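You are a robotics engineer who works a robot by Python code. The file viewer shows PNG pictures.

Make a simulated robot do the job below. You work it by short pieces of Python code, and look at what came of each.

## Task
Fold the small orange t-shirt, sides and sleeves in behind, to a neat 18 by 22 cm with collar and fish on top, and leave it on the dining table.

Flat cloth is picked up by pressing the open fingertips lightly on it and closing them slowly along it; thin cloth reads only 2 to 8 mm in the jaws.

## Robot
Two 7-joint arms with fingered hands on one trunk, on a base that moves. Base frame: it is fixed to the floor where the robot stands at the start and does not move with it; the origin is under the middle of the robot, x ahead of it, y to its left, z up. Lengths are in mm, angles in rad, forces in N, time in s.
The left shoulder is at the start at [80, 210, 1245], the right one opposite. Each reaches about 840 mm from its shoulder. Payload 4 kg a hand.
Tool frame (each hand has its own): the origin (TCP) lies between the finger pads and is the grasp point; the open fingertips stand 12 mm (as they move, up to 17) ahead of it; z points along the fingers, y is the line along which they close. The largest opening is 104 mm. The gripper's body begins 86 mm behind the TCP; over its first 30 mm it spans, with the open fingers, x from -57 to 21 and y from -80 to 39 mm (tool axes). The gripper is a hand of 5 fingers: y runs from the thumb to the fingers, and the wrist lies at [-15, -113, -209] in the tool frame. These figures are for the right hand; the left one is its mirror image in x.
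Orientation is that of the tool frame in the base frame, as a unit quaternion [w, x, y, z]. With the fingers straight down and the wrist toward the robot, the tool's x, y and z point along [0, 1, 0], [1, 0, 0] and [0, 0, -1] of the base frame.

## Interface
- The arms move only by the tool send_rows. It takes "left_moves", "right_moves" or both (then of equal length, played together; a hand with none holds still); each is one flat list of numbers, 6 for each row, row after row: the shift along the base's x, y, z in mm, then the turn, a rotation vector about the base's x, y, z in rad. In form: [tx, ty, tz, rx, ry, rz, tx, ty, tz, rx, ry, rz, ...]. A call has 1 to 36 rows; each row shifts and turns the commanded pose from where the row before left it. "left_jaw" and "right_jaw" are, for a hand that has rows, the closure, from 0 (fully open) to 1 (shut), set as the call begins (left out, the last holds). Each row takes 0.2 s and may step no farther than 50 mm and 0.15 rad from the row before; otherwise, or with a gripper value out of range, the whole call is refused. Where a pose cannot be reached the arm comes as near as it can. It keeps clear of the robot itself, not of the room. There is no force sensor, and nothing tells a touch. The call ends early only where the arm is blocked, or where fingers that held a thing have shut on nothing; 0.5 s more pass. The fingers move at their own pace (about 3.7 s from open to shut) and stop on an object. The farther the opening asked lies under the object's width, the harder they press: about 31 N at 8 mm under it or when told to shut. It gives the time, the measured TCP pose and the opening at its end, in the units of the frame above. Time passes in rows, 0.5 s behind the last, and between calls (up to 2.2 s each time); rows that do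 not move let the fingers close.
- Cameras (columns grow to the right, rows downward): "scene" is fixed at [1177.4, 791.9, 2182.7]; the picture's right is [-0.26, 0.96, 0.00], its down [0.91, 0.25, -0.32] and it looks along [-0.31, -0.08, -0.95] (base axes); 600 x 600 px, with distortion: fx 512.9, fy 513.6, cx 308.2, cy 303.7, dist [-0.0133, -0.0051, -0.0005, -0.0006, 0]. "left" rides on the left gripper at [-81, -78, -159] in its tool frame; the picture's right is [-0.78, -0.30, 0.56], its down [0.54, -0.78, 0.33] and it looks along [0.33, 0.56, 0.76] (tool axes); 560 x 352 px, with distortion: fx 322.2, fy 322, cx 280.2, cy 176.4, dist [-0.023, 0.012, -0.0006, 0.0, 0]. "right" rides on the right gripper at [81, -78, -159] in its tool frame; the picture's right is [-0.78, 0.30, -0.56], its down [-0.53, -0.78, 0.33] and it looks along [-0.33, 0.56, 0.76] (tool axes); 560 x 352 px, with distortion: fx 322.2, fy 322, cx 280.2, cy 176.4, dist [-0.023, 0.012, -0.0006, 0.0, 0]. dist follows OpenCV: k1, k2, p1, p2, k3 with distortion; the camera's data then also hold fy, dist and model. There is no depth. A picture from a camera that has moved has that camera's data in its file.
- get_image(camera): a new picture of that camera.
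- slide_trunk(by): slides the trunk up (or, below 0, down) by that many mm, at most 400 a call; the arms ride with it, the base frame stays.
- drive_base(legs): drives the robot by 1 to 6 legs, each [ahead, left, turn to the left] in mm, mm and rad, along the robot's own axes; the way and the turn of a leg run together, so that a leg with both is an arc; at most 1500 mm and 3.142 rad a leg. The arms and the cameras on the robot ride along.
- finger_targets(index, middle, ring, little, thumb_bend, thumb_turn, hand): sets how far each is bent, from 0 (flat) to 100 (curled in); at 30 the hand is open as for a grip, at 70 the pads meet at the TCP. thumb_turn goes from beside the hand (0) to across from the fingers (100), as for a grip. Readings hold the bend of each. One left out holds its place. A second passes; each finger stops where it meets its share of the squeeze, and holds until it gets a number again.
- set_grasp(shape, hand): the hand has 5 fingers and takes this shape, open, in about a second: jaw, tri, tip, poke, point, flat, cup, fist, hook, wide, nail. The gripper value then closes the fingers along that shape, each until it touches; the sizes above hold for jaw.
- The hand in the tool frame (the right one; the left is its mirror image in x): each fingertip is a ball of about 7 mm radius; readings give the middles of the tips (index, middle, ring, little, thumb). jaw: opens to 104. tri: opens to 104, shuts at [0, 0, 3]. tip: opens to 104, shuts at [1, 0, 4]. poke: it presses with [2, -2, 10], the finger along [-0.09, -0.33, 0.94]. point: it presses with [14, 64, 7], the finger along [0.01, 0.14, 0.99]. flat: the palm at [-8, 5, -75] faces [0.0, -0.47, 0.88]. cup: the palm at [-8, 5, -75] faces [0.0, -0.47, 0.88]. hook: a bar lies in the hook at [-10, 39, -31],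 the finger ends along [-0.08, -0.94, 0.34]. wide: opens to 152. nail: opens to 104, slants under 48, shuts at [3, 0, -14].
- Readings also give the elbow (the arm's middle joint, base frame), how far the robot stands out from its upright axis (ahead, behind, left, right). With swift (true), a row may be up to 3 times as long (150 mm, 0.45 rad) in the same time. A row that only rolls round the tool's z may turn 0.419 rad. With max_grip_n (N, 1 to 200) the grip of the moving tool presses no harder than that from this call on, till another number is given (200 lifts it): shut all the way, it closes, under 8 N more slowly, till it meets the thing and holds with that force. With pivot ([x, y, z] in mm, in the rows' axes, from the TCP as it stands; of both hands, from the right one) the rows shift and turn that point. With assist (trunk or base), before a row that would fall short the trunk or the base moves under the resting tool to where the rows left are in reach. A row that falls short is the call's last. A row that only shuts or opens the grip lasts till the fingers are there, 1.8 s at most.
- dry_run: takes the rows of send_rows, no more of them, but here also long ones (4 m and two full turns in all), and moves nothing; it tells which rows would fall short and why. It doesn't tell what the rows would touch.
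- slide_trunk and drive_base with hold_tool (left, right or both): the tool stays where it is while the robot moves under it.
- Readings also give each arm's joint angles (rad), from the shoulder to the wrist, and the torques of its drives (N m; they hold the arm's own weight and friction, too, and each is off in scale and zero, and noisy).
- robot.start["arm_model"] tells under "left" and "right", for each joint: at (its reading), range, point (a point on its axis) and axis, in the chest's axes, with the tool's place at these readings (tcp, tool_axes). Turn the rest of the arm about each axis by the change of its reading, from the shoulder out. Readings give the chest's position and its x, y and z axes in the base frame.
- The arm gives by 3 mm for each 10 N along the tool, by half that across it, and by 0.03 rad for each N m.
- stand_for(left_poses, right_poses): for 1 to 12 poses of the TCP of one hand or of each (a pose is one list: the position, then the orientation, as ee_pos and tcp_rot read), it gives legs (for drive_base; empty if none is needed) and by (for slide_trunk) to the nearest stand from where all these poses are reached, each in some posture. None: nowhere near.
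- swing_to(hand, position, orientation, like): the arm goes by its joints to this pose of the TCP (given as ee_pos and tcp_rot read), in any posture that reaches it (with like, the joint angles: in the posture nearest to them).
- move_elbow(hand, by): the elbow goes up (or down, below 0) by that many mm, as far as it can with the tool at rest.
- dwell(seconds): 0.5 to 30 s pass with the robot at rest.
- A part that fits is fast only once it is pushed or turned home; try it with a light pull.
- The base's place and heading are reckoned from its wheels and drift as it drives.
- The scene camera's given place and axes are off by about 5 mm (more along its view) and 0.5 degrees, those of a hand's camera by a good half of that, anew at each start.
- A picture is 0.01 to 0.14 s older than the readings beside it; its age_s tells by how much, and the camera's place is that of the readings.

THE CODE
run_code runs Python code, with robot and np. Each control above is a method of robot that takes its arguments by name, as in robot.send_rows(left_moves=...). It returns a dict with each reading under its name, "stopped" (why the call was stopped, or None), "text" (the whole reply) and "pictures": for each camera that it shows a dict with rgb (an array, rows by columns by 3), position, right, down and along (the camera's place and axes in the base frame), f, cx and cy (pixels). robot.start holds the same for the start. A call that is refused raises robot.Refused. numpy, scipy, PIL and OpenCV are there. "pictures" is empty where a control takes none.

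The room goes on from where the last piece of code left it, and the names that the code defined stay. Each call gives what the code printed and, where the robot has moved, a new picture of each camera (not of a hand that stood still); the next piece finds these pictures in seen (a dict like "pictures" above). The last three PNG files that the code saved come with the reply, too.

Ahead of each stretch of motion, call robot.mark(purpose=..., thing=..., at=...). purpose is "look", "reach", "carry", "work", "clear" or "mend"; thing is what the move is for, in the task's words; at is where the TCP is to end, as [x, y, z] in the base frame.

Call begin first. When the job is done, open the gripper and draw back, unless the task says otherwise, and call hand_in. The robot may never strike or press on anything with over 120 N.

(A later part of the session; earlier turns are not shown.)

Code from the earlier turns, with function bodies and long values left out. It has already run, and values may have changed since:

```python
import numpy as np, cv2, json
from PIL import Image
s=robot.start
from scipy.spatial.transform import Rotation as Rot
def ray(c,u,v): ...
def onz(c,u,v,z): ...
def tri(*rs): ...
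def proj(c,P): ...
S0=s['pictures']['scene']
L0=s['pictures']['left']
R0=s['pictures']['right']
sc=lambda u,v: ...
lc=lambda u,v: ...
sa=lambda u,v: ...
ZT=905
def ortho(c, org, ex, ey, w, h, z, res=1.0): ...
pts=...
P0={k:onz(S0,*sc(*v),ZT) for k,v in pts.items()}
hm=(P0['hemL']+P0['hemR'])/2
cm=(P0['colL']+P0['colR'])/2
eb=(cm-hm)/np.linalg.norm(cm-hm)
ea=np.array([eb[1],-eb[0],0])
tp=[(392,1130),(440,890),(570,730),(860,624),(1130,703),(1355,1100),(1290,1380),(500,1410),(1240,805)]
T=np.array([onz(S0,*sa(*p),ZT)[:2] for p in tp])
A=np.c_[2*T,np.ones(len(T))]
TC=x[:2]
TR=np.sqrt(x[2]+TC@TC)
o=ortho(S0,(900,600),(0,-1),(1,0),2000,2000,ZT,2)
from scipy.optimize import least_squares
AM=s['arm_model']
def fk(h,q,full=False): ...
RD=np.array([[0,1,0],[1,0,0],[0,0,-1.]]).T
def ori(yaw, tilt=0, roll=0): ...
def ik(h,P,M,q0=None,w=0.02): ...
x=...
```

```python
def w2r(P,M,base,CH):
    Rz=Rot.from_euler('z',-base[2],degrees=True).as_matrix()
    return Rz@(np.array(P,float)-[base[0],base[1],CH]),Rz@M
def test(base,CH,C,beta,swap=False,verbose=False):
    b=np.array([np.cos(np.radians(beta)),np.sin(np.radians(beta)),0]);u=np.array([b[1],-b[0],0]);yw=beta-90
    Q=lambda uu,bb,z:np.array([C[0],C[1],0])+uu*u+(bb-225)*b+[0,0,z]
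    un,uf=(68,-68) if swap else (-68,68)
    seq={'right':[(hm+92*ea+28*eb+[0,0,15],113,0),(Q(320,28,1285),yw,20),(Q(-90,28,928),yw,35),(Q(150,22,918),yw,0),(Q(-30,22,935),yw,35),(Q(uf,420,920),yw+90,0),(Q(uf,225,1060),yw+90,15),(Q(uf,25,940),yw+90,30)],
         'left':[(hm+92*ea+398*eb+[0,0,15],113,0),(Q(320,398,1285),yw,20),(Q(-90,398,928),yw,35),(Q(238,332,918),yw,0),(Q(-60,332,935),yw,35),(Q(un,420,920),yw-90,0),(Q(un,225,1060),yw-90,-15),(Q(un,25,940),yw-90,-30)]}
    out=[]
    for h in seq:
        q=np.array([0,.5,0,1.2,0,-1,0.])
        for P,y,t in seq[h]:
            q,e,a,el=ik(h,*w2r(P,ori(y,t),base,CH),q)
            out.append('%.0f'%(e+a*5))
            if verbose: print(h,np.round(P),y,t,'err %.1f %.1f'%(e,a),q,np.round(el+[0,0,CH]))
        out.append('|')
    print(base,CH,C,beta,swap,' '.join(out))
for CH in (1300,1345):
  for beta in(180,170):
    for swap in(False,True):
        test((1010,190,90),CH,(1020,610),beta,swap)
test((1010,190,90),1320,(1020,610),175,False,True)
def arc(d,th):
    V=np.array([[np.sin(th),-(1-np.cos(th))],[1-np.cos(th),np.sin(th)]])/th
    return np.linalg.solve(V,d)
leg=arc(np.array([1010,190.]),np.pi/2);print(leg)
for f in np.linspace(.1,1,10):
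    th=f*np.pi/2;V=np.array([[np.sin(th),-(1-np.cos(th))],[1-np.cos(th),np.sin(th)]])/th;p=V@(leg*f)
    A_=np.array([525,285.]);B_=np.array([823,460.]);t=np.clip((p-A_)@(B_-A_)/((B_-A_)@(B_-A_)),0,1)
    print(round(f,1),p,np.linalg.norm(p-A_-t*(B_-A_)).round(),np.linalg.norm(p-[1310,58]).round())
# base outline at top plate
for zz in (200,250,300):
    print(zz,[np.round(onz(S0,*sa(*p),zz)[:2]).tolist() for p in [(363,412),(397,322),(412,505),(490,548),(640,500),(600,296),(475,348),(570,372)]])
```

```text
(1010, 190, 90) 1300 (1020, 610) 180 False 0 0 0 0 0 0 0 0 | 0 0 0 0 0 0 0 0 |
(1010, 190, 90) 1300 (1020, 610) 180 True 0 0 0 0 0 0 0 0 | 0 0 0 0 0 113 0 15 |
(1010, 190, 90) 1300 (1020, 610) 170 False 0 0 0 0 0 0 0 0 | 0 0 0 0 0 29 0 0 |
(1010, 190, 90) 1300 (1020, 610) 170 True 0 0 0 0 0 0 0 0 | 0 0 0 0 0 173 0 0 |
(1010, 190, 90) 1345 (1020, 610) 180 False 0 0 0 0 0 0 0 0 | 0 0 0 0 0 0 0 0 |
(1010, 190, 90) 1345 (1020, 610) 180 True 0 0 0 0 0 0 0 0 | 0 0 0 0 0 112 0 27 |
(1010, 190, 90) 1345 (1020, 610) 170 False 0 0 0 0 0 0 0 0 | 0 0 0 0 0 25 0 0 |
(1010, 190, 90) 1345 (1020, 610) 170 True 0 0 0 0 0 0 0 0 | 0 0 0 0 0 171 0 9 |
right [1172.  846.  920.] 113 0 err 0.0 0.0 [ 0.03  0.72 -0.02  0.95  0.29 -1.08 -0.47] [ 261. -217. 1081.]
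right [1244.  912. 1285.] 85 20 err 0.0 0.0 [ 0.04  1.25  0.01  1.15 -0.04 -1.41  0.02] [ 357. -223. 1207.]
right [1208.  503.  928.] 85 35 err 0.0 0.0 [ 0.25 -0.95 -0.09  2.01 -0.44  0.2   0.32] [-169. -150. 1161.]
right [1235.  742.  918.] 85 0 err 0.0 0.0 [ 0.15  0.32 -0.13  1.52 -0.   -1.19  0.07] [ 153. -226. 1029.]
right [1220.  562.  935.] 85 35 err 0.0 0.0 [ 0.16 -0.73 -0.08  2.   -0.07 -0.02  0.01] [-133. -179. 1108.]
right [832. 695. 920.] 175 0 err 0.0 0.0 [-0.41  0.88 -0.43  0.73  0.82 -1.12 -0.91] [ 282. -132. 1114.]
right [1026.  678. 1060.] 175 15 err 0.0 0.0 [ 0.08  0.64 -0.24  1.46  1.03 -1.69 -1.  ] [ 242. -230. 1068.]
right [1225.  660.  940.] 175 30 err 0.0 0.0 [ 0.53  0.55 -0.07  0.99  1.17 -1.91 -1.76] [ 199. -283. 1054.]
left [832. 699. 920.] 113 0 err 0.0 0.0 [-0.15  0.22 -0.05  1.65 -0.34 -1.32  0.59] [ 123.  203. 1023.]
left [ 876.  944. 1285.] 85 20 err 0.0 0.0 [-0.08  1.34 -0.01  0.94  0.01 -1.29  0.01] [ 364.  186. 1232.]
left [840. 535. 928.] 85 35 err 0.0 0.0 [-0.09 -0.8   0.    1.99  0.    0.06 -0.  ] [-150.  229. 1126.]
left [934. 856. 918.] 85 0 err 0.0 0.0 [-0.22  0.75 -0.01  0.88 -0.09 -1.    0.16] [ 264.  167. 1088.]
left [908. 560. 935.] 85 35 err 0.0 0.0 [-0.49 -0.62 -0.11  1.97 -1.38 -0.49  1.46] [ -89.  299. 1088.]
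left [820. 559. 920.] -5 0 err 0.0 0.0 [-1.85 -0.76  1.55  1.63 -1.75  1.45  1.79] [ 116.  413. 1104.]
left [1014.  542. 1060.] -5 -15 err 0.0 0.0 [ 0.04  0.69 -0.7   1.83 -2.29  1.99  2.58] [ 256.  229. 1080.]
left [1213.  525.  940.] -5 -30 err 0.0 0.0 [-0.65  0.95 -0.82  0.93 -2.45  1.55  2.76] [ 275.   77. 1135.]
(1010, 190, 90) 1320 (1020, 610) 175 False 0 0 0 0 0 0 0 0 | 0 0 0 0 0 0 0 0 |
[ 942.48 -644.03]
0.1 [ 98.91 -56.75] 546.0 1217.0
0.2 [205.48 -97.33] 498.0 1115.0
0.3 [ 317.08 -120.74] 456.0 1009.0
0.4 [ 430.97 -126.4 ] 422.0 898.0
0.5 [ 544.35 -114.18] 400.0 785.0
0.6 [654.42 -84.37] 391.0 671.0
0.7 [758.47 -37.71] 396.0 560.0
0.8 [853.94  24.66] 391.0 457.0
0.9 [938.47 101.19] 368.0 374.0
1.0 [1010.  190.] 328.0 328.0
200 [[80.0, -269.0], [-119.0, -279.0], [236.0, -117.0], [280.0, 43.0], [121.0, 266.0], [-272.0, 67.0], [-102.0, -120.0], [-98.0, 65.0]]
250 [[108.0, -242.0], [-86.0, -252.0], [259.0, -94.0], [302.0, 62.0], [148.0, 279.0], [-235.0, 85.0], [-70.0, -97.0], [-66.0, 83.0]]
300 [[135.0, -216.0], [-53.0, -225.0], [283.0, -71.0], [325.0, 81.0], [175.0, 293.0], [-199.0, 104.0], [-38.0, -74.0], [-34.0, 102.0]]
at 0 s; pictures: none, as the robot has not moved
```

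```python
def show(r,keys=('time','stopped','robot x, y, heading','left_ee_pos','left_tcp_rot','left_finger_gap','right_ee_pos','right_tcp_rot','right_finger_gap','left_elbow','right_elbow','chest position')):
    for k in keys:
        if k in r: print(k,r[k])
robot.mark(purpose='reach',thing='orange t-shirt',at=[1172,846,920])
r=robot.slide_trunk(by=75)
leg=arc(np.array([990,165.]),np.pi/2)
r=robot.drive_base(legs=[[leg[0]*.8,leg[1]*.8,np.pi/2*.8]])
print(r['text'])
```

```text
time: 6.6
left_ee_pos: [542.4, 429.9, 1226.2]
left_tcp_rot: [0.002, 0.128, 0.992, -0.002]
left_finger_gap: 103.7
left_shape: jaw
left_bend: [30.0, 30.0, 30.0, 30.0, 30.0, 97.0]
left_fingertips: [[-6.2, 58.2, 2.5], [11.1, 59.2, 3.9], [28.3, 59.6, 0.2], [42.4, 56.7, -18.6], [1.0, -59.6, 2.2]]
left_joint angles: [-1.452, -1.164, 2.543, 2.211, 1.543, -1.965, 0.255]
left_joint torques: [0.66, -9.08, 2.8, -1.14, -0.1, 0.88, -0.1]
left_elbow: [379.0, 208.0, 1186.0]
right_ee_pos: [878.0, 523.0, 1127.9]
right_tcp_rot: [0.001, 0.129, 0.992, -0.001]
right_finger_gap: 103.7
right_shape: jaw
right_bend: [30.0, 30.0, 30.0, 30.0, 30.0, 97.0]
right_fingertips: [[6.0, 57.3, 3.1], [-11.1, 58.1, 4.2], [-28.5, 59.1, 0.4], [-42.9, 57.2, -19.2], [0.2, -59.0, 2.3]]
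right_joint angles: [-1.199, 0.904, 0.602, 1.632, -0.845, -1.7, 0.229]
right_joint torques: [-0.1, 11.56, -3.11, 3.22, -0.24, 0.77, -0.01]
right_elbow: [864.0, 199.0, 1121.0]
trunk travel left (down, up): [-695.0, 145.0]
robot x, y, heading: [829.7, 53.2, 1.307]
stands out: [540.0, 270.0, 540.0, 300.0]
chest position: [828.3, 54.4, 1319.9]
chest axes: [[0.2543, 0.9671, -0.0019], [-0.9671, 0.2543, -0.0017], [-0.0012, 0.0022, 1.0]]
cut short: leg 1
at 7 s; pictures: scene, right, left
```

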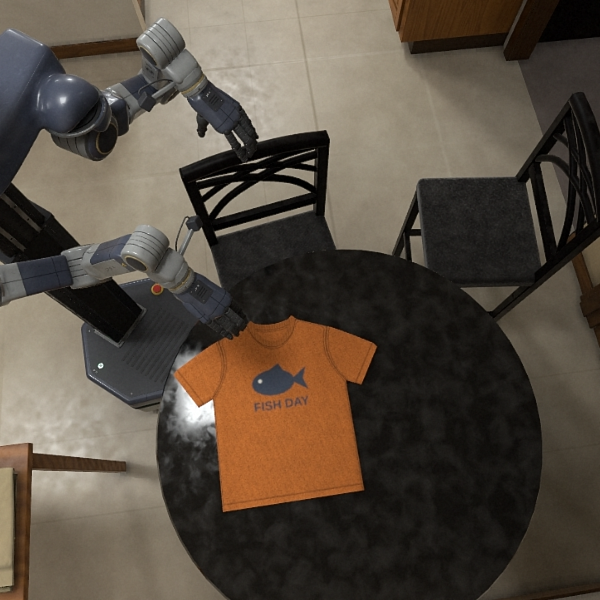

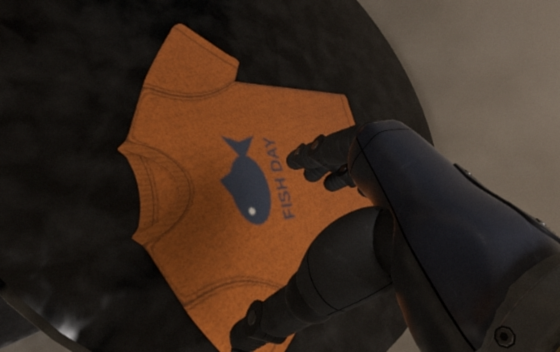

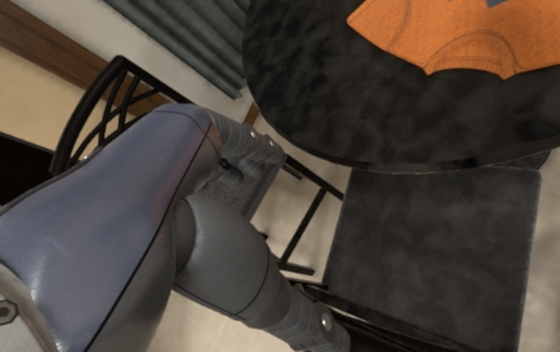

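```python
print(r['stopped'],[k for k in r if k not in s], r.get('cut short'))
print(leg*.8)
S1=seen['scene'];R1=seen['right'];L1=seen['left']
d=np.abs(S1['rgb'].astype(int)-S0['rgb'].astype(int)).sum(2)
Image.fromarray(np.clip(d*4,0,255).astype(np.uint8)).resize((1200,1200)).save('a.png')
im=Image.fromarray(np.clip((S1['rgb']/255.)**.6*255,0,255).astype(np.uint8))
im.crop((0,130,360,490)).resize((1440,1440),Image.LANCZOS).save('b.png')
Image.fromarray(np.clip((R1['rgb']/255.)**.7*255,0,255).astype(np.uint8)).resize((1680,1056),Image.LANCZOS).save('c.png')
```

```text
None ['cut short'] leg 1
[ 725.71 -518.36]
at 7 s; pictures: a.png, b.png, c.png
```

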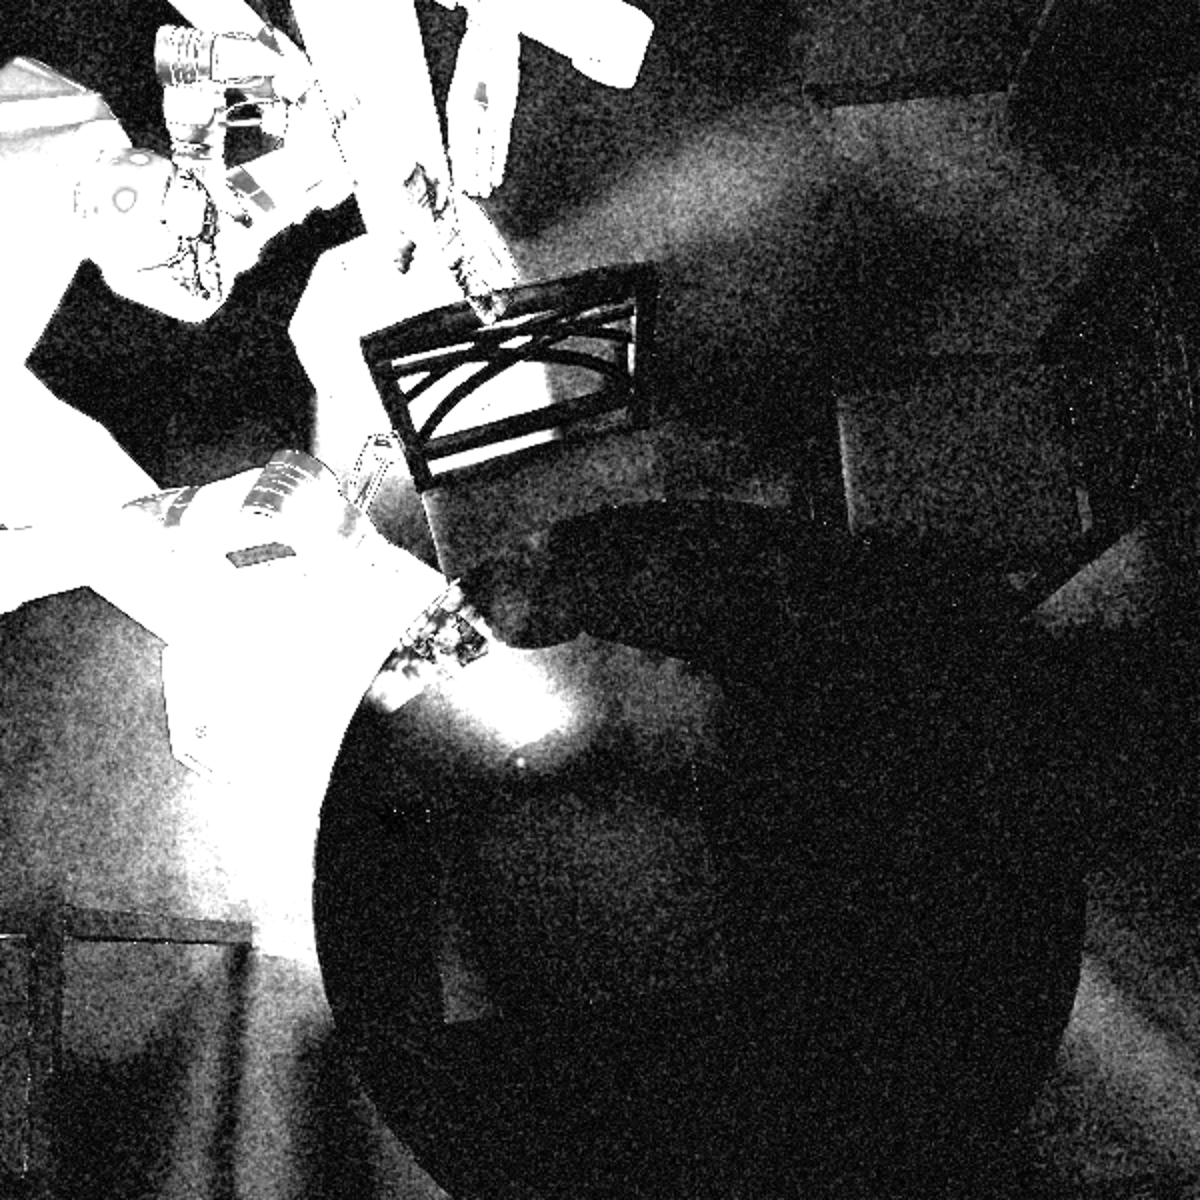

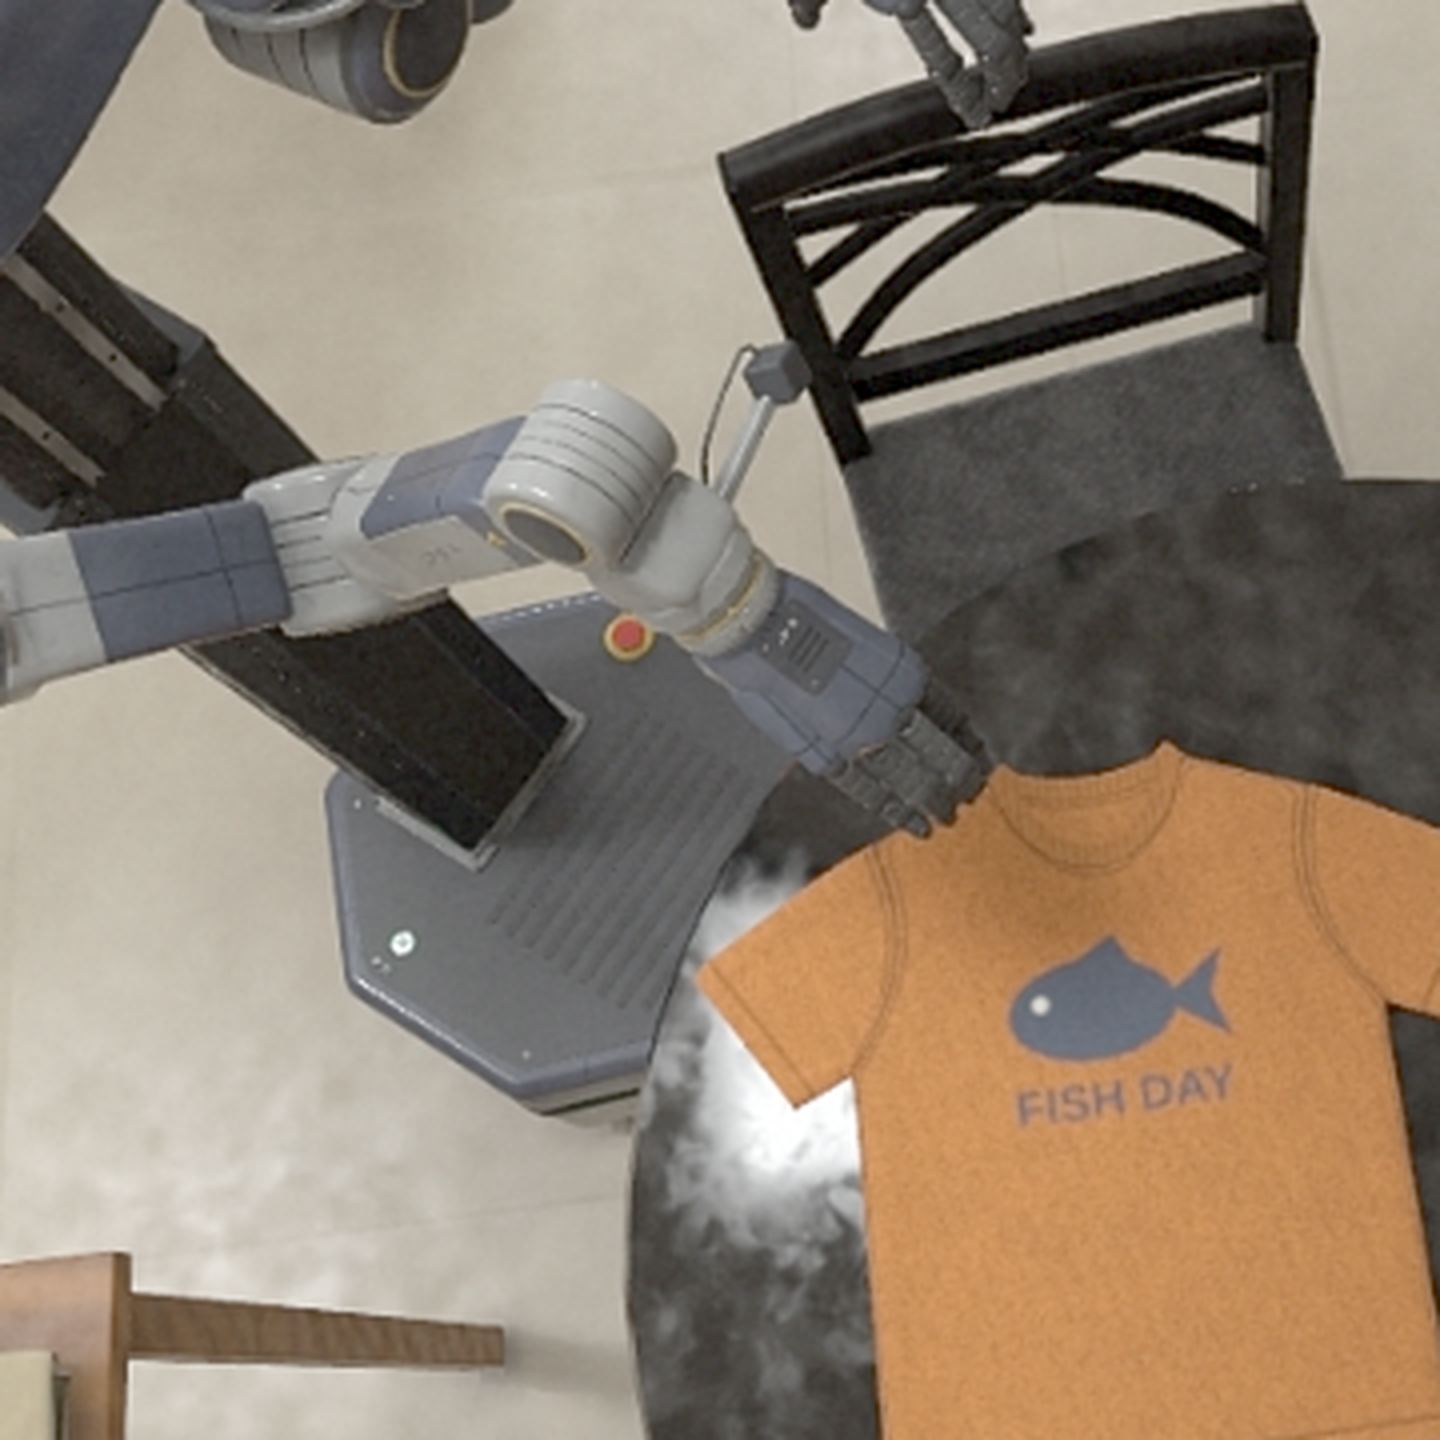

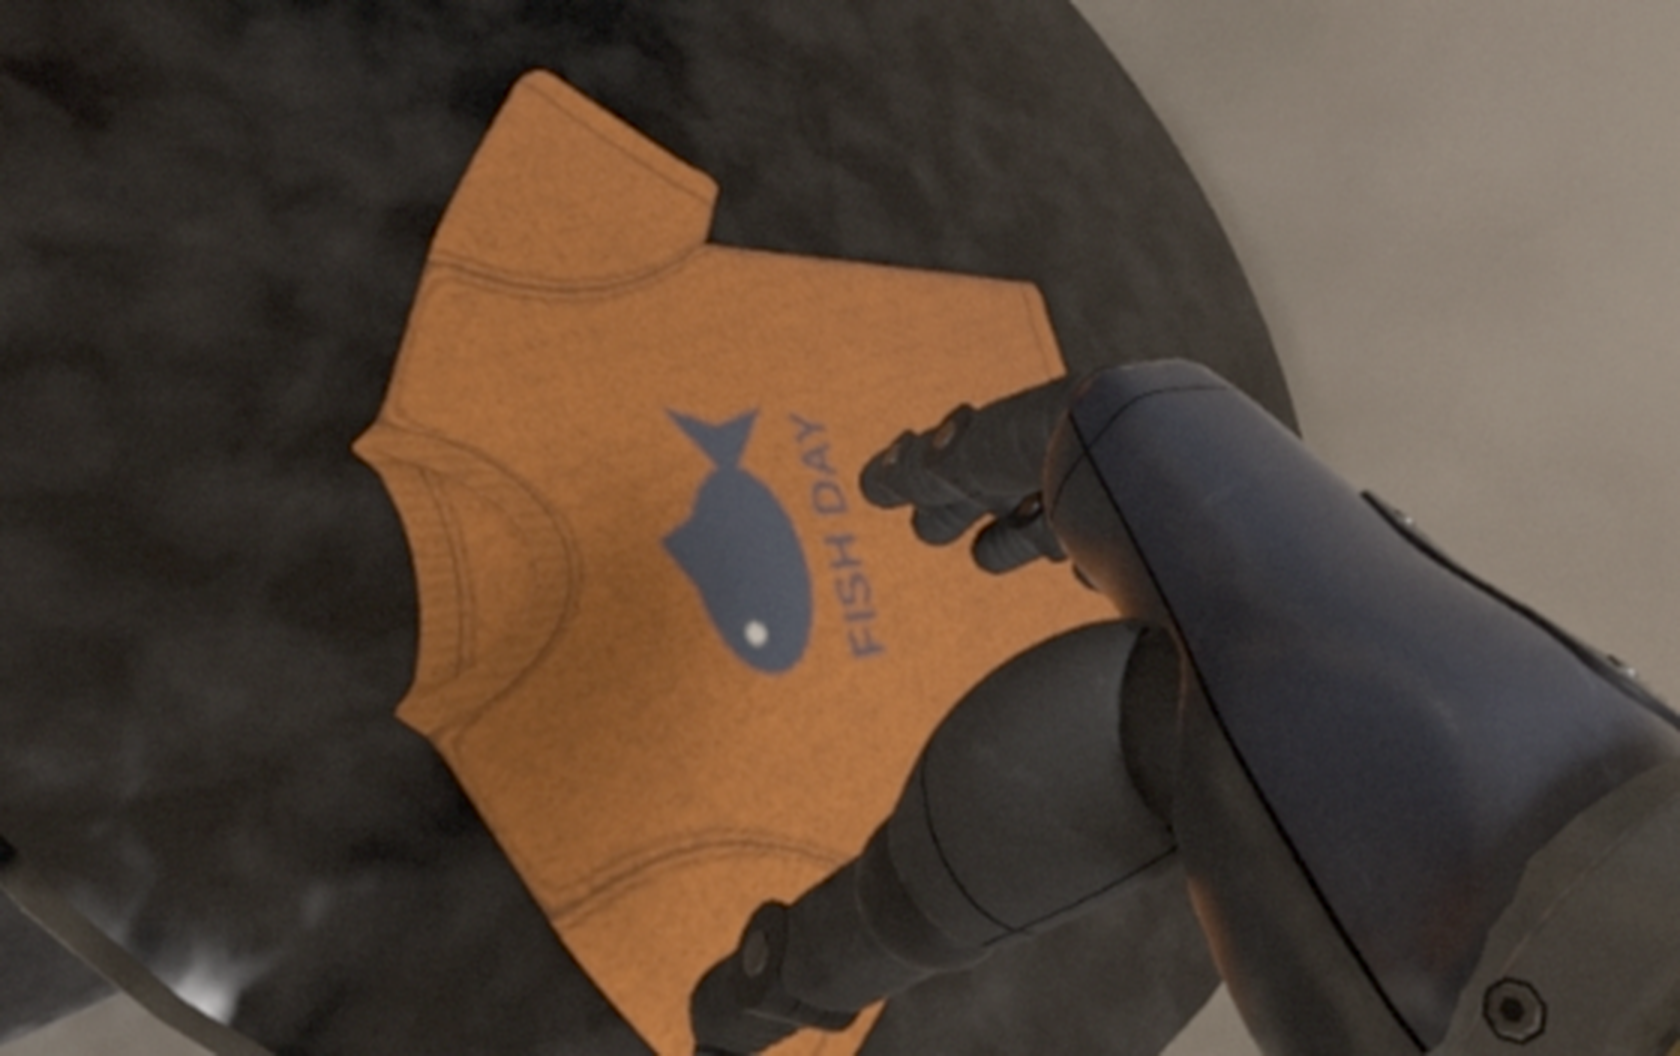

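```python
rp=dict(colR=(351,447),colL=(396,713),eye=(756,633),slvRb=(720,186),pitR=(709,242),hemR=(1036,282),slvRt=(540,66))
for k,v in rp.items():
    a=onz(R1,*lc(*v),ZT); print(k,a,P0[k],a-P0[k],tri(ray(R1,*lc(*v)),ray(S0,*sc(*pts[k]))))
Image.fromarray(L1['rgb'][:110,330:]).resize((1380,660),Image.LANCZOS).save('a.png')
oS=ortho(S0,hm+225*eb,ea,eb,600,560,ZT,.6);oR=ortho(R1,hm+225*eb,ea,eb,600,560,ZT,.6)
Image.fromarray(np.hstack([oS,oR])).save('b.png')
# base outline now
sb=lambda u,v:((u+.5)/4-.5,(v+.5)/4-.5+130)
for zz in (200,230):
    print(zz,[np.round(onz(S1,*sb(*p),zz)[:2]).tolist() for p in [(326,790),(348,985),(520,1093),(597,595)]])
print('lamp',[ (zz,onz(S1,*sb(402,942),zz)[:2],onz(S0,*sa(427,333),zz)[:2]) for zz in (200,230,260)])
```

```text
colR [785.24 648.6  905.  ] [799.04 643.02 905.  ] [-13.81   5.58   0.  ] (array([791.53, 645.86, 902.33]), [7.3, 7.3])
colL [829.7  552.32 905.  ] [842.23 544.38 905.  ] [-12.54   7.94   0.  ] (array([835.56, 548.33, 900.05]), [7.3, 7.3])
eye [971.51 624.8  905.  ] [986.36 613.84 905.  ] [-14.84  10.96   0.  ] (array([979.84, 620.02, 900.05]), [9.0, 9.0])
slvRb [911.38 872.75 905.  ] [926.76 862.13 905.  ] [-15.38  10.62   0.  ] (array([918.57, 866.46, 905.16]), [9.1, 9.1])
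pitR [911.59 831.43 905.  ] [927.3  823.63 905.  ] [-15.71   7.8    0.  ] (array([919.21, 828.  , 902.57]), [8.6, 8.6])
hemR [1151.18  939.82  905.  ] [1167.29  925.47  905.  ] [-16.12  14.35   0.  ] (array([1159.17,  932.65,  904.31]), [10.8, 10.8])
slvRt [804.61 886.78 905.  ] [820.56 877.02 905.  ] [-15.95   9.75   0.  ] (array([812.33, 879.76, 906.55]), [8.8, 8.8])
200 [[862.0, -242.0], [1040.0, -142.0], [1093.0, 59.0], [592.0, -53.0]]
230 [[867.0, -226.0], [1042.0, -128.0], [1094.0, 70.0], [601.0, -41.0]]
lamp [(200, array([ 986.1 , -107.74]), array([-110.18, -216.39])), (230, array([989.  , -94.13]), array([ -90.7 , -201.14])), (260, array([991.89, -80.51]), array([ -71.21, -185.88]))]
at 7 s; pictures: a.png, b.png
```

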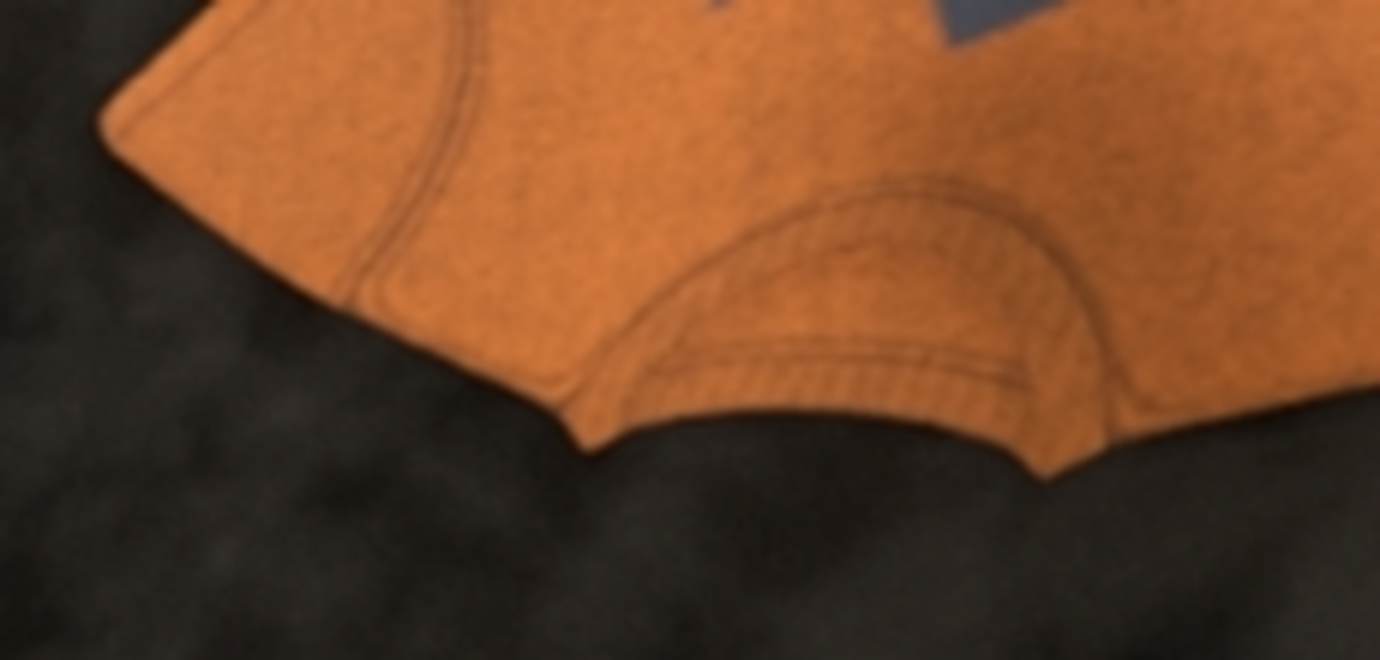

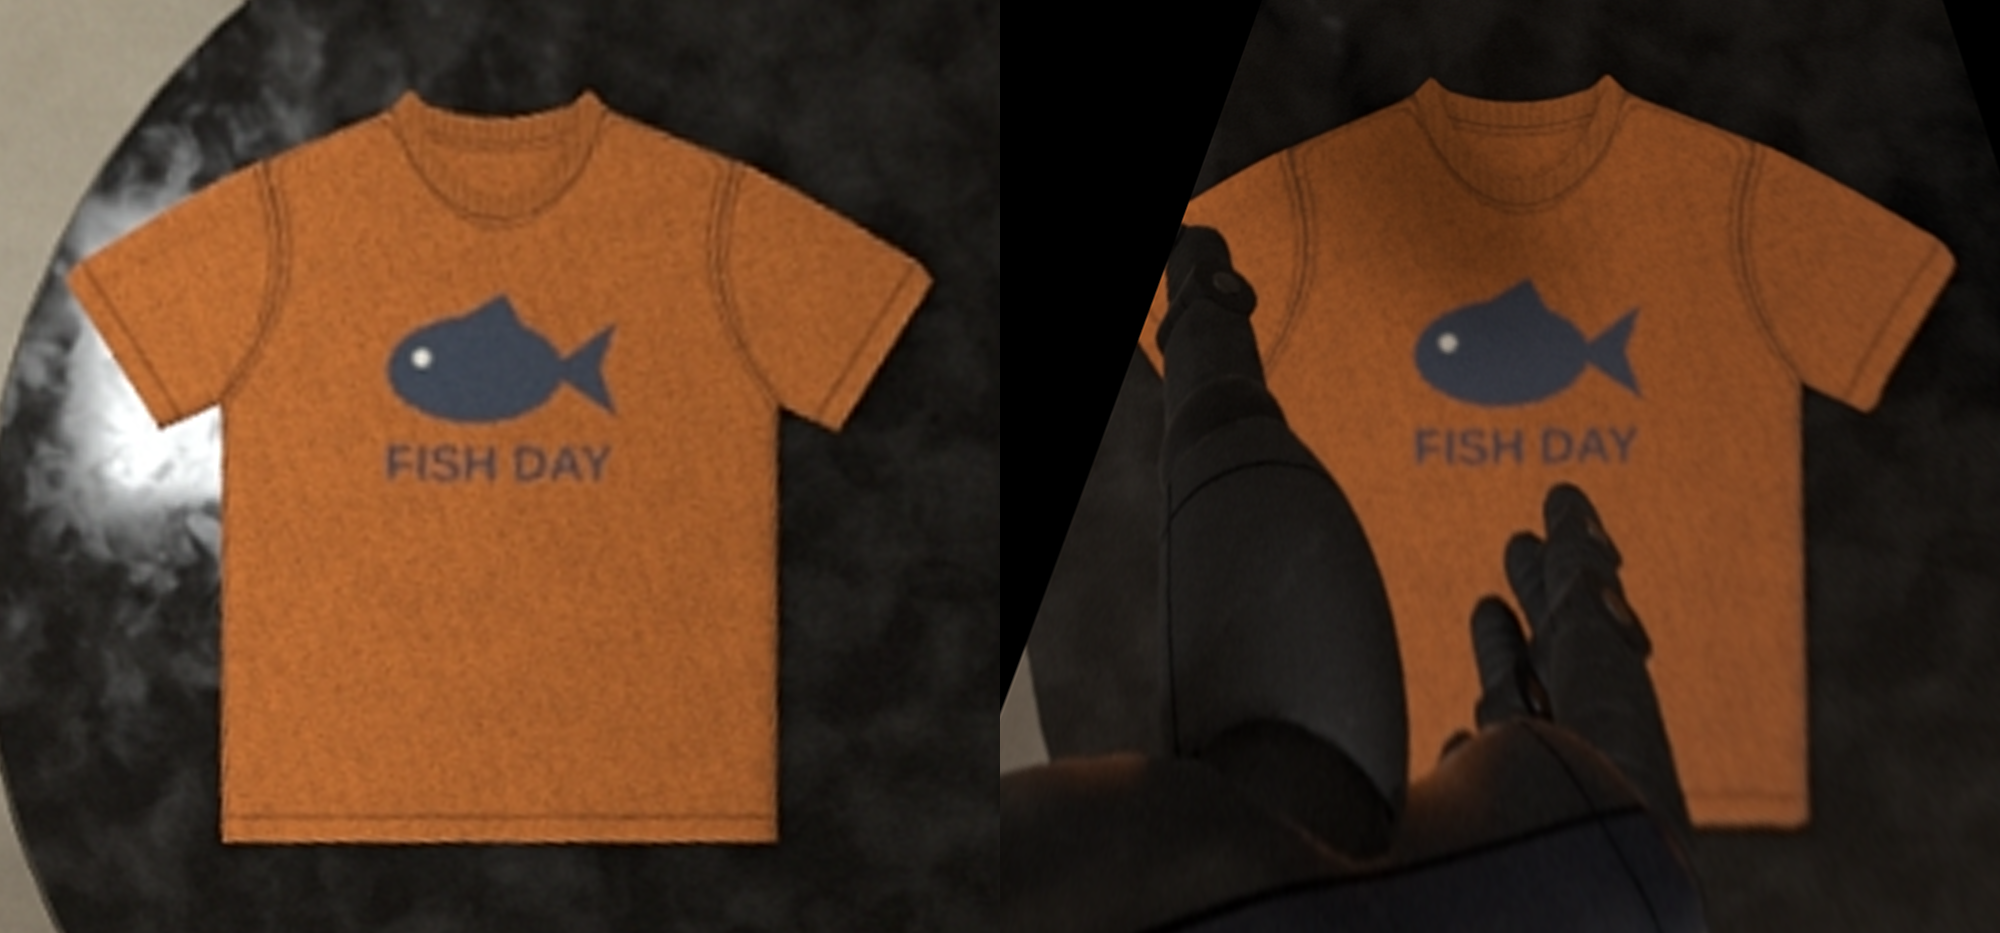

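```python
x,y,th=r['robot x, y, heading']
d=Rot.from_euler('z',-th).as_matrix()[:2,:2]@(np.array([985,183.])-[x,y])
lg=arc(d,np.pi/2-th);print(lg)
robot.mark(purpose='reach',thing='orange t-shirt',at=[1157,858,920])
r=robot.drive_base(legs=[[lg[0],lg[1],np.pi/2-th]])
print(r['text'],r['stopped'])
```

```text
[ 149.53 -137.28]
time: 8.1
left_ee_pos: [610.9, 470.1, 1226.5]
left_tcp_rot: [0.0, -0.004, 1.0, -0.003]
left_finger_gap: 103.7
left_shape: jaw
left_bend: [30.0, 30.0, 30.0, 30.0, 30.0, 97.0]
left_fingertips: [[-6.2, 58.2, 2.5], [11.1, 59.2, 3.9], [28.3, 59.6, 0.2], [42.4, 56.7, -18.6], [1.0, -59.6, 2.2]]
left_joint angles: [-1.442, -1.161, 2.548, 2.211, 1.55, -1.969, 0.246]
left_joint torques: [1.19, -8.12, 3.2, -1.19, -0.12, 0.85, -0.01]
left_elbow: [509.0, 209.0, 1185.0]
right_ee_pos: [910.1, 647.5, 1127.3]
right_tcp_rot: [0.0, -0.003, 1.0, -0.003]
right_finger_gap: 103.7
right_shape: jaw
right_bend: [30.0, 30.0, 30.0, 30.0, 30.0, 97.0]
right_fingertips: [[6.0, 57.3, 3.1], [-11.1, 58.1, 4.2], [-28.5, 59.1, 0.4], [-42.9, 57.2, -19.2], [0.2, -59.0, 2.3]]
right_joint angles: [-1.206, 0.904, 0.599, 1.635, -0.848, -1.705, 0.23]
right_joint torques: [-0.87, 11.08, -3.55, 3.19, -0.26, 0.72, -0.01]
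right_elbow: [979.0, 328.0, 1121.0]
trunk travel left (down, up): [-695.0, 145.0]
robot x, y, heading: [982.2, 179.7, 1.58]
stands out: [550.0, 270.0, 540.0, 300.0]
chest position: [986.2, 185.1, 1319.9]
chest axes: [[-0.007, 1.0, -0.0055], [-1.0, -0.007, 0.0016], [0.0016, 0.0056, 1.0]] None
at 8 s; pictures: scene, right, left
```

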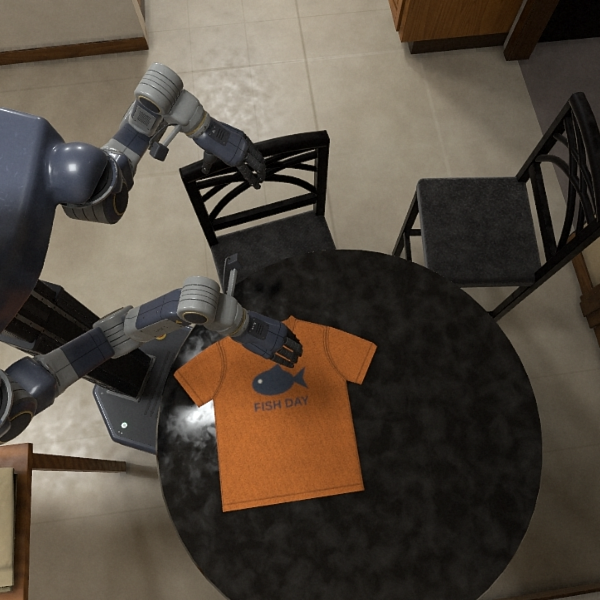

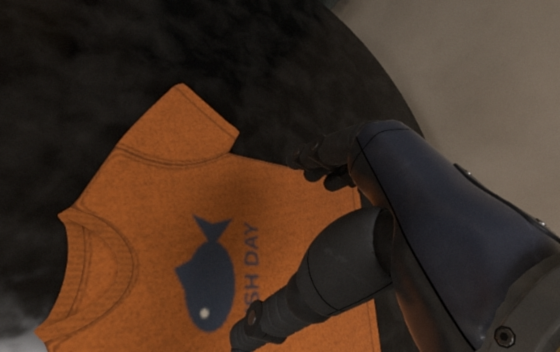

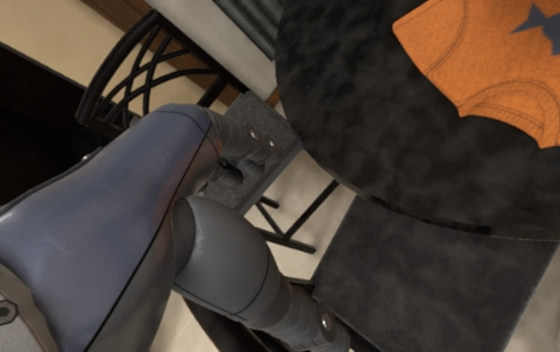

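```python
R2=robot.get_image(camera='right');R2=R2['pictures']['right'] if 'pictures' in R2 else R2
L2=robot.get_image(camera='left');L2=L2['pictures']['left'] if 'pictures' in L2 else L2
print(R2['position'],seen['right']['position'])
def feat(im):
    f=im.astype(np.float32);return (f[...,0]-f[...,2])/(f.sum(2)+60)
def handmask(side):
    m=np.ones((352,560),np.uint8)
    poly=np.array([(215,352),(222,305),(280,260),(300,215),(278,170),(285,135),(350,110),(410,110),(560,215),(560,352)])
    if side=='left': poly=np.c_[560-poly[:,0],poly[:,1]];poly[:,1]-=np.where(poly[:,1]<220,18,0);poly[:,0]+=10*(poly[:,0]>200)
    cv2.fillPoly(m,[poly.astype(np.int32)],0);return m
def reg(c,side,z,T0=(-15,10,0),extra=None):
    # finds shift/turn/scale taking scene-frame shirt points to robot-frame points seen by camera c on plane z
    fS=cv2.GaussianBlur(feat(S0['rgb']),(0,0),.6);fC=cv2.GaussianBlur(feat(c['rgb']),(0,0),1.8)
    m=handmask(side)
    if extra is not None: m=m*extra
    A,B=np.meshgrid(np.arange(-120,290,2.),np.arange(-25,480,2.))
    W=hm+A.ravel()[:,None]*ea+B.ravel()[:,None]*eb
    from scipy.ndimage import map_coordinates as mc
    q=proj(S0,W);vS=mc(fS,[q[:,1],q[:,0]],order=1)
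    cen=np.array([1000,700,ZT])
    def tr(p,W):
        R=Rot.from_euler('z',p[2]/300).as_matrix();X=(W-cen)@R.T+cen+[p[0],p[1],0];X[:,2]=p[3];return X
    p=np.array([*T0,z,1,0.])
    for it in range(3):
        q=proj(c,tr(p,W));ok=(q[:,0]>4)&(q[:,0]<555)&(q[:,1]>4)&(q[:,1]<347)
        ok[ok]=m[q[ok,1].astype(int),q[ok,0].astype(int)]>0
        def f(p):
            q=proj(c,tr(p,W[ok]));return p[4]*mc(fC,[q[:,1],q[:,0]],order=1)+p[5]-vS[ok]
        p=least_squares(f,p,loss='soft_l1',f_scale=.03,diff_step=None,x_scale=[1,1,1,1,.01,.01]).x
    return p,ok.sum()
print('R1',reg(R1,'right',905));print('L1',reg(L1,'left',905))
print('R2',reg(R2,'right',905));print('L2',reg(L2,'left',905))
```

```text
[ 829.6  568.5 1287.1] [ 829.6  568.5 1287.1]
R1 (array([-13.93,  11.28,   0.3 , 902.88,   1.05,  -0.01]), np.int64(37620))
L1 (array([-14.86,   6.13,   1.37, 911.25,   1.06,  -0.02]), np.int64(16309))
R2 (array([-17.66,  11.95,   1.8 , 899.82,   1.02,  -0.01]), np.int64(27847))
L2 (array([-16.42,   5.25,   2.29, 913.28,   1.02,  -0.01]), np.int64(16200))
at 8 s; pictures: none, as the robot has not moved
```

```python
def q2R(q): return Rot.from_quat([q[1],q[2],q[3],q[0]]).as_matrix()
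def R2q(R):
    q=Rot.from_matrix(R).as_quat();return [q[3],q[0],q[1],q[2]]
OFF=np.array([-17,9,0.]);ROT=np.radians(.35);CEN=np.array([1000,700,0.])
def s2r(P): return (np.array(P,float)-CEN)@Rot.from_euler('z',ROT).as_matrix().T+CEN+OFF
def r2s(P): return (np.array(P,float)-CEN-OFF)@Rot.from_euler('z',ROT).as_matrix()+CEN
def sh(a,b,z):
    p=s2r(hm+a*ea+b*eb);p[2]=z;return p
YAW0=np.degrees(np.arctan2(ea[1],ea[0])+ROT);print(YAW0)
def chest(r,P,M):
    A=np.array(r['chest axes']);return A@(np.array(P)-r['chest position']),A@M
PR=sh(92,28,1030);PL=sh(92,398,1030)
qR=ik('right',*chest(r,PR,ori(YAW0)),np.array([0.1,.6,-.3,1.2,0,-1,0.]))
qL=ik('left',*chest(r,PL,ori(YAW0)),np.array([0.3,.6,-.6,1.6,0,-1,0.5]))
print(PR,qR,PL,qL)
robot.mark(purpose='reach',thing='orange t-shirt, side at the hem',at=sh(92,28,920).tolist())
r=robot.swing_to(hand='right',position=PR.tolist(),orientation=R2q(ori(YAW0)),like=qR[0].tolist())
show(r);print(r['right_joint angles'])
robot.mark(purpose='reach',thing='orange t-shirt, side at the shoulder',at=sh(92,398,920).tolist())
r=robot.swing_to(hand='left',position=PL.tolist(),orientation=R2q(ori(YAW0)),like=qL[0].tolist())
print(r['text'],r['stopped'])
```

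```text
113.76282957784588
[1153.61  855.93 1030.  ] (array([ 0.14,  0.9 , -0.2 ,  1.04,  0.39, -1.32, -0.35]), np.float64(9.027465334991755e-05), np.float64(2.8959991314220207e-05), array([ 298.65, -247.26, -201.58])) [ 814.98  706.84 1030.  ] (array([ 0.17,  0.51, -0.49,  1.76, -0.18, -1.71,  0.66]), np.float64(0.005494415933820839), np.float64(0.0006975155939100142), array([ 205.61,  239.83, -269.64]))
time 11.9
stopped None
robot x, y, heading [982.1, 179.6, 1.58]
left_ee_pos [608.0, 467.6, 1226.3]
left_tcp_rot [0.002, -0.004, 1.0, -0.001]
left_finger_gap 103.7
right_ee_pos [1153.6, 856.0, 1029.8]
right_tcp_rot [0.002, -0.204, 0.979, 0.0]
right_finger_gap 103.7
left_elbow [509.0, 210.0, 1185.0]
right_elbow [1228.0, 480.0, 1119.0]
chest position [983.1, 180.8, 1320.2]
[0.141, 0.902, -0.194, 1.03, 0.386, -1.311, -0.36]
time: 18.0
left_ee_pos: [815.2, 707.0, 1029.8]
left_tcp_rot: [0.002, -0.204, 0.979, -0.002]
left_finger_gap: 103.7
left_shape: jaw
left_bend: [30.0, 30.0, 30.0, 30.0, 30.0, 97.0]
left_fingertips: [[-6.2, 58.2, 2.5], [11.1, 59.2, 3.9], [28.3, 59.6, 0.2], [42.4, 56.7, -18.6], [1.0, -59.6, 2.2]]
left_joint angles: [0.168, 0.518, -0.497, 1.751, -0.176, -1.714, 0.668]
left_joint torques: [0.15, 9.65, 0.9, 4.85, -0.53, 0.73, -0.04]
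left_elbow: [741.0, 386.0, 1050.0]
right_ee_pos: [1154.7, 856.2, 1029.9]
right_tcp_rot: [0.001, -0.204, 0.979, 0.0]
right_finger_gap: 103.7
right_shape: jaw
right_bend: [30.0, 30.0, 30.0, 30.0, 30.0, 97.0]
right_fingertips: [[6.0, 57.3, 3.1], [-11.1, 58.1, 4.2], [-28.5, 59.1, 0.4], [-42.9, 57.2, -19.2], [0.2, -59.0, 2.3]]
right_joint angles: [0.143, 0.902, -0.194, 1.037, 0.386, -1.314, -0.36]
right_joint torques: [0.23, 14.49, 1.2, 5.33, 0.27, 0.8, 0.0]
right_elbow: [1228.0, 480.0, 1118.0]
trunk travel left (down, up): [-695.0, 145.0]
robot x, y, heading: [982.1, 179.6, 1.58]
stands out: [760.0, 270.0, 300.0, 300.0]
chest position: [984.5, 181.9, 1319.7]
chest axes: [[-0.0068, 1.0, -0.003], [-1.0, -0.0068, 0.0001], [0.0001, 0.003, 1.0]] None
at 18 s; pictures: scene, right, left
```

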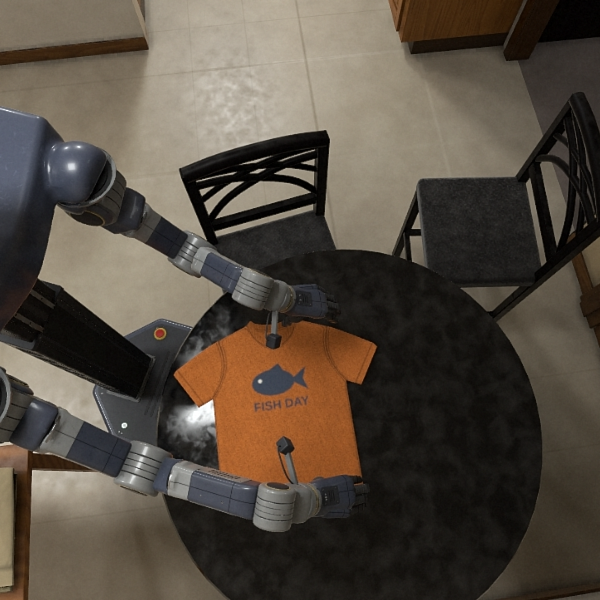

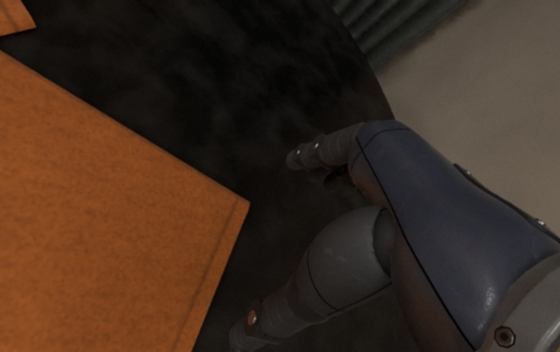

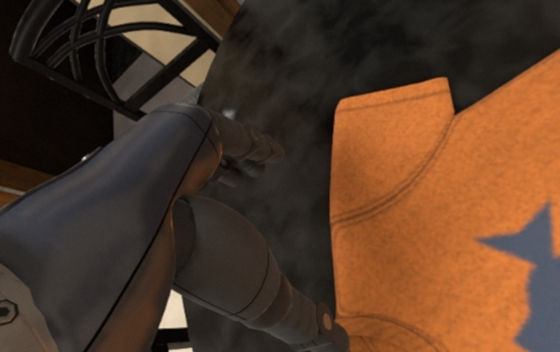

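```python
R3=seen['right'];L3=seen['left']
CMD={'right':[PR.copy(),ori(YAW0)],'left':[PL.copy(),ori(YAW0)]}
def rows_from(h,poses):
    P,M=CMD[h];out=[]
    for p,m in poses:
        out+=list(np.array(p)-P)+list(Rot.from_matrix(m@M.T).as_rotvec());P,M=np.array(p,float),m
    return [float(x) for x in out]
def lin(h,P,M=None,n=5,ease=True,start=None):
    P0_,M0=CMD[h] if start is None else start;M=M0 if M is None else M;rv=Rot.from_matrix(M@M0.T).as_rotvec()
    ts=np.arange(1,n+1)/n
    if ease: ts=.5*ts+.5*(1-np.cos(np.pi*ts))/2
    return [(P0_+(np.array(P)-P0_)*t,Rot.from_rotvec(rv*t).as_matrix()@M0) for t in ts]
def go(left=None,right=None,dry=False,**kw):
    a={}
    if left is not None:a['left_moves']=rows_from('left',left)
    if right is not None:a['right_moves']=rows_from('right',right)
    if dry: return robot.dry_run(**a)
    r=robot.send_rows(**a,**kw)
    for h,p in(('left',left),('right',right)):
        if p is not None: CMD[h]=[np.array(p[-1][0],float),p[-1][1]]
    return r
def st(r,tips=True):
    print('t',r['time'],'stopped',r['stopped'],{k:r[k] for k in r if k not in s})
    for h in('left','right'):
        P=np.array(r[h+'_ee_pos']);M=q2R(r[h+'_tcp_rot'])
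        print(h,P,'err',P-CMD[h][0],np.degrees(Rot.from_matrix(M@CMD[h][1].T).as_rotvec()),'gap',r[h+'_finger_gap'],'tq',r[h+'_joint torques'])
        if tips: print('   tips',r[h+'_fingertips'],r[h+'_bend'])
robot.mark(purpose='reach',thing='orange t-shirt, far side',at=sh(92,28,920).tolist())
r=go(left=lin('left',sh(92,398,950),n=8),right=lin('right',sh(92,28,950),n=8),left_jaw=.54,right_jaw=.54)
st(r);print(r['pictures'].keys())
```

```text
t 20.1 stopped None {"left joints allow a turn about the tool's z of": [3.665, -2.618], "right joints allow a turn about the tool's z of": [1.745, -0.698]}
left [815.3 707.  950.1] err [0.32 0.16 0.1 ] [-0.2  -0.16 -0.22] gap 47.4 tq [0.09, 8.71, 0.93, 5.78, -0.57, 0.73, -0.03]
   tips [[-5.8, 29.5, 3.8], [10.7, 31.0, 4.3], [27.6, 32.0, -0.2], [42.8, 32.9, -11.9], [0.4, -31.3, 2.6]] [52.0, 52.0, 51.0, 52.0, 52.0, 100.0]
right [1154.2  856.1  950.2] err [0.59 0.17 0.2 ] [ 0.02 -0.11 -0.11] gap 47.5 tq [0.33, 14.16, 1.05, 5.25, 0.32, 0.86, -0.08]
   tips [[5.7, 29.3, 4.4], [-10.7, 30.8, 3.8], [-26.6, 32.3, -0.3], [-42.4, 32.9, -11.4], [0.3, -31.5, 3.3]] [52.0, 52.0, 51.0, 52.0, 52.0, 100.0]
dict_keys([])
at 20 s; pictures: scene, right, left
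```

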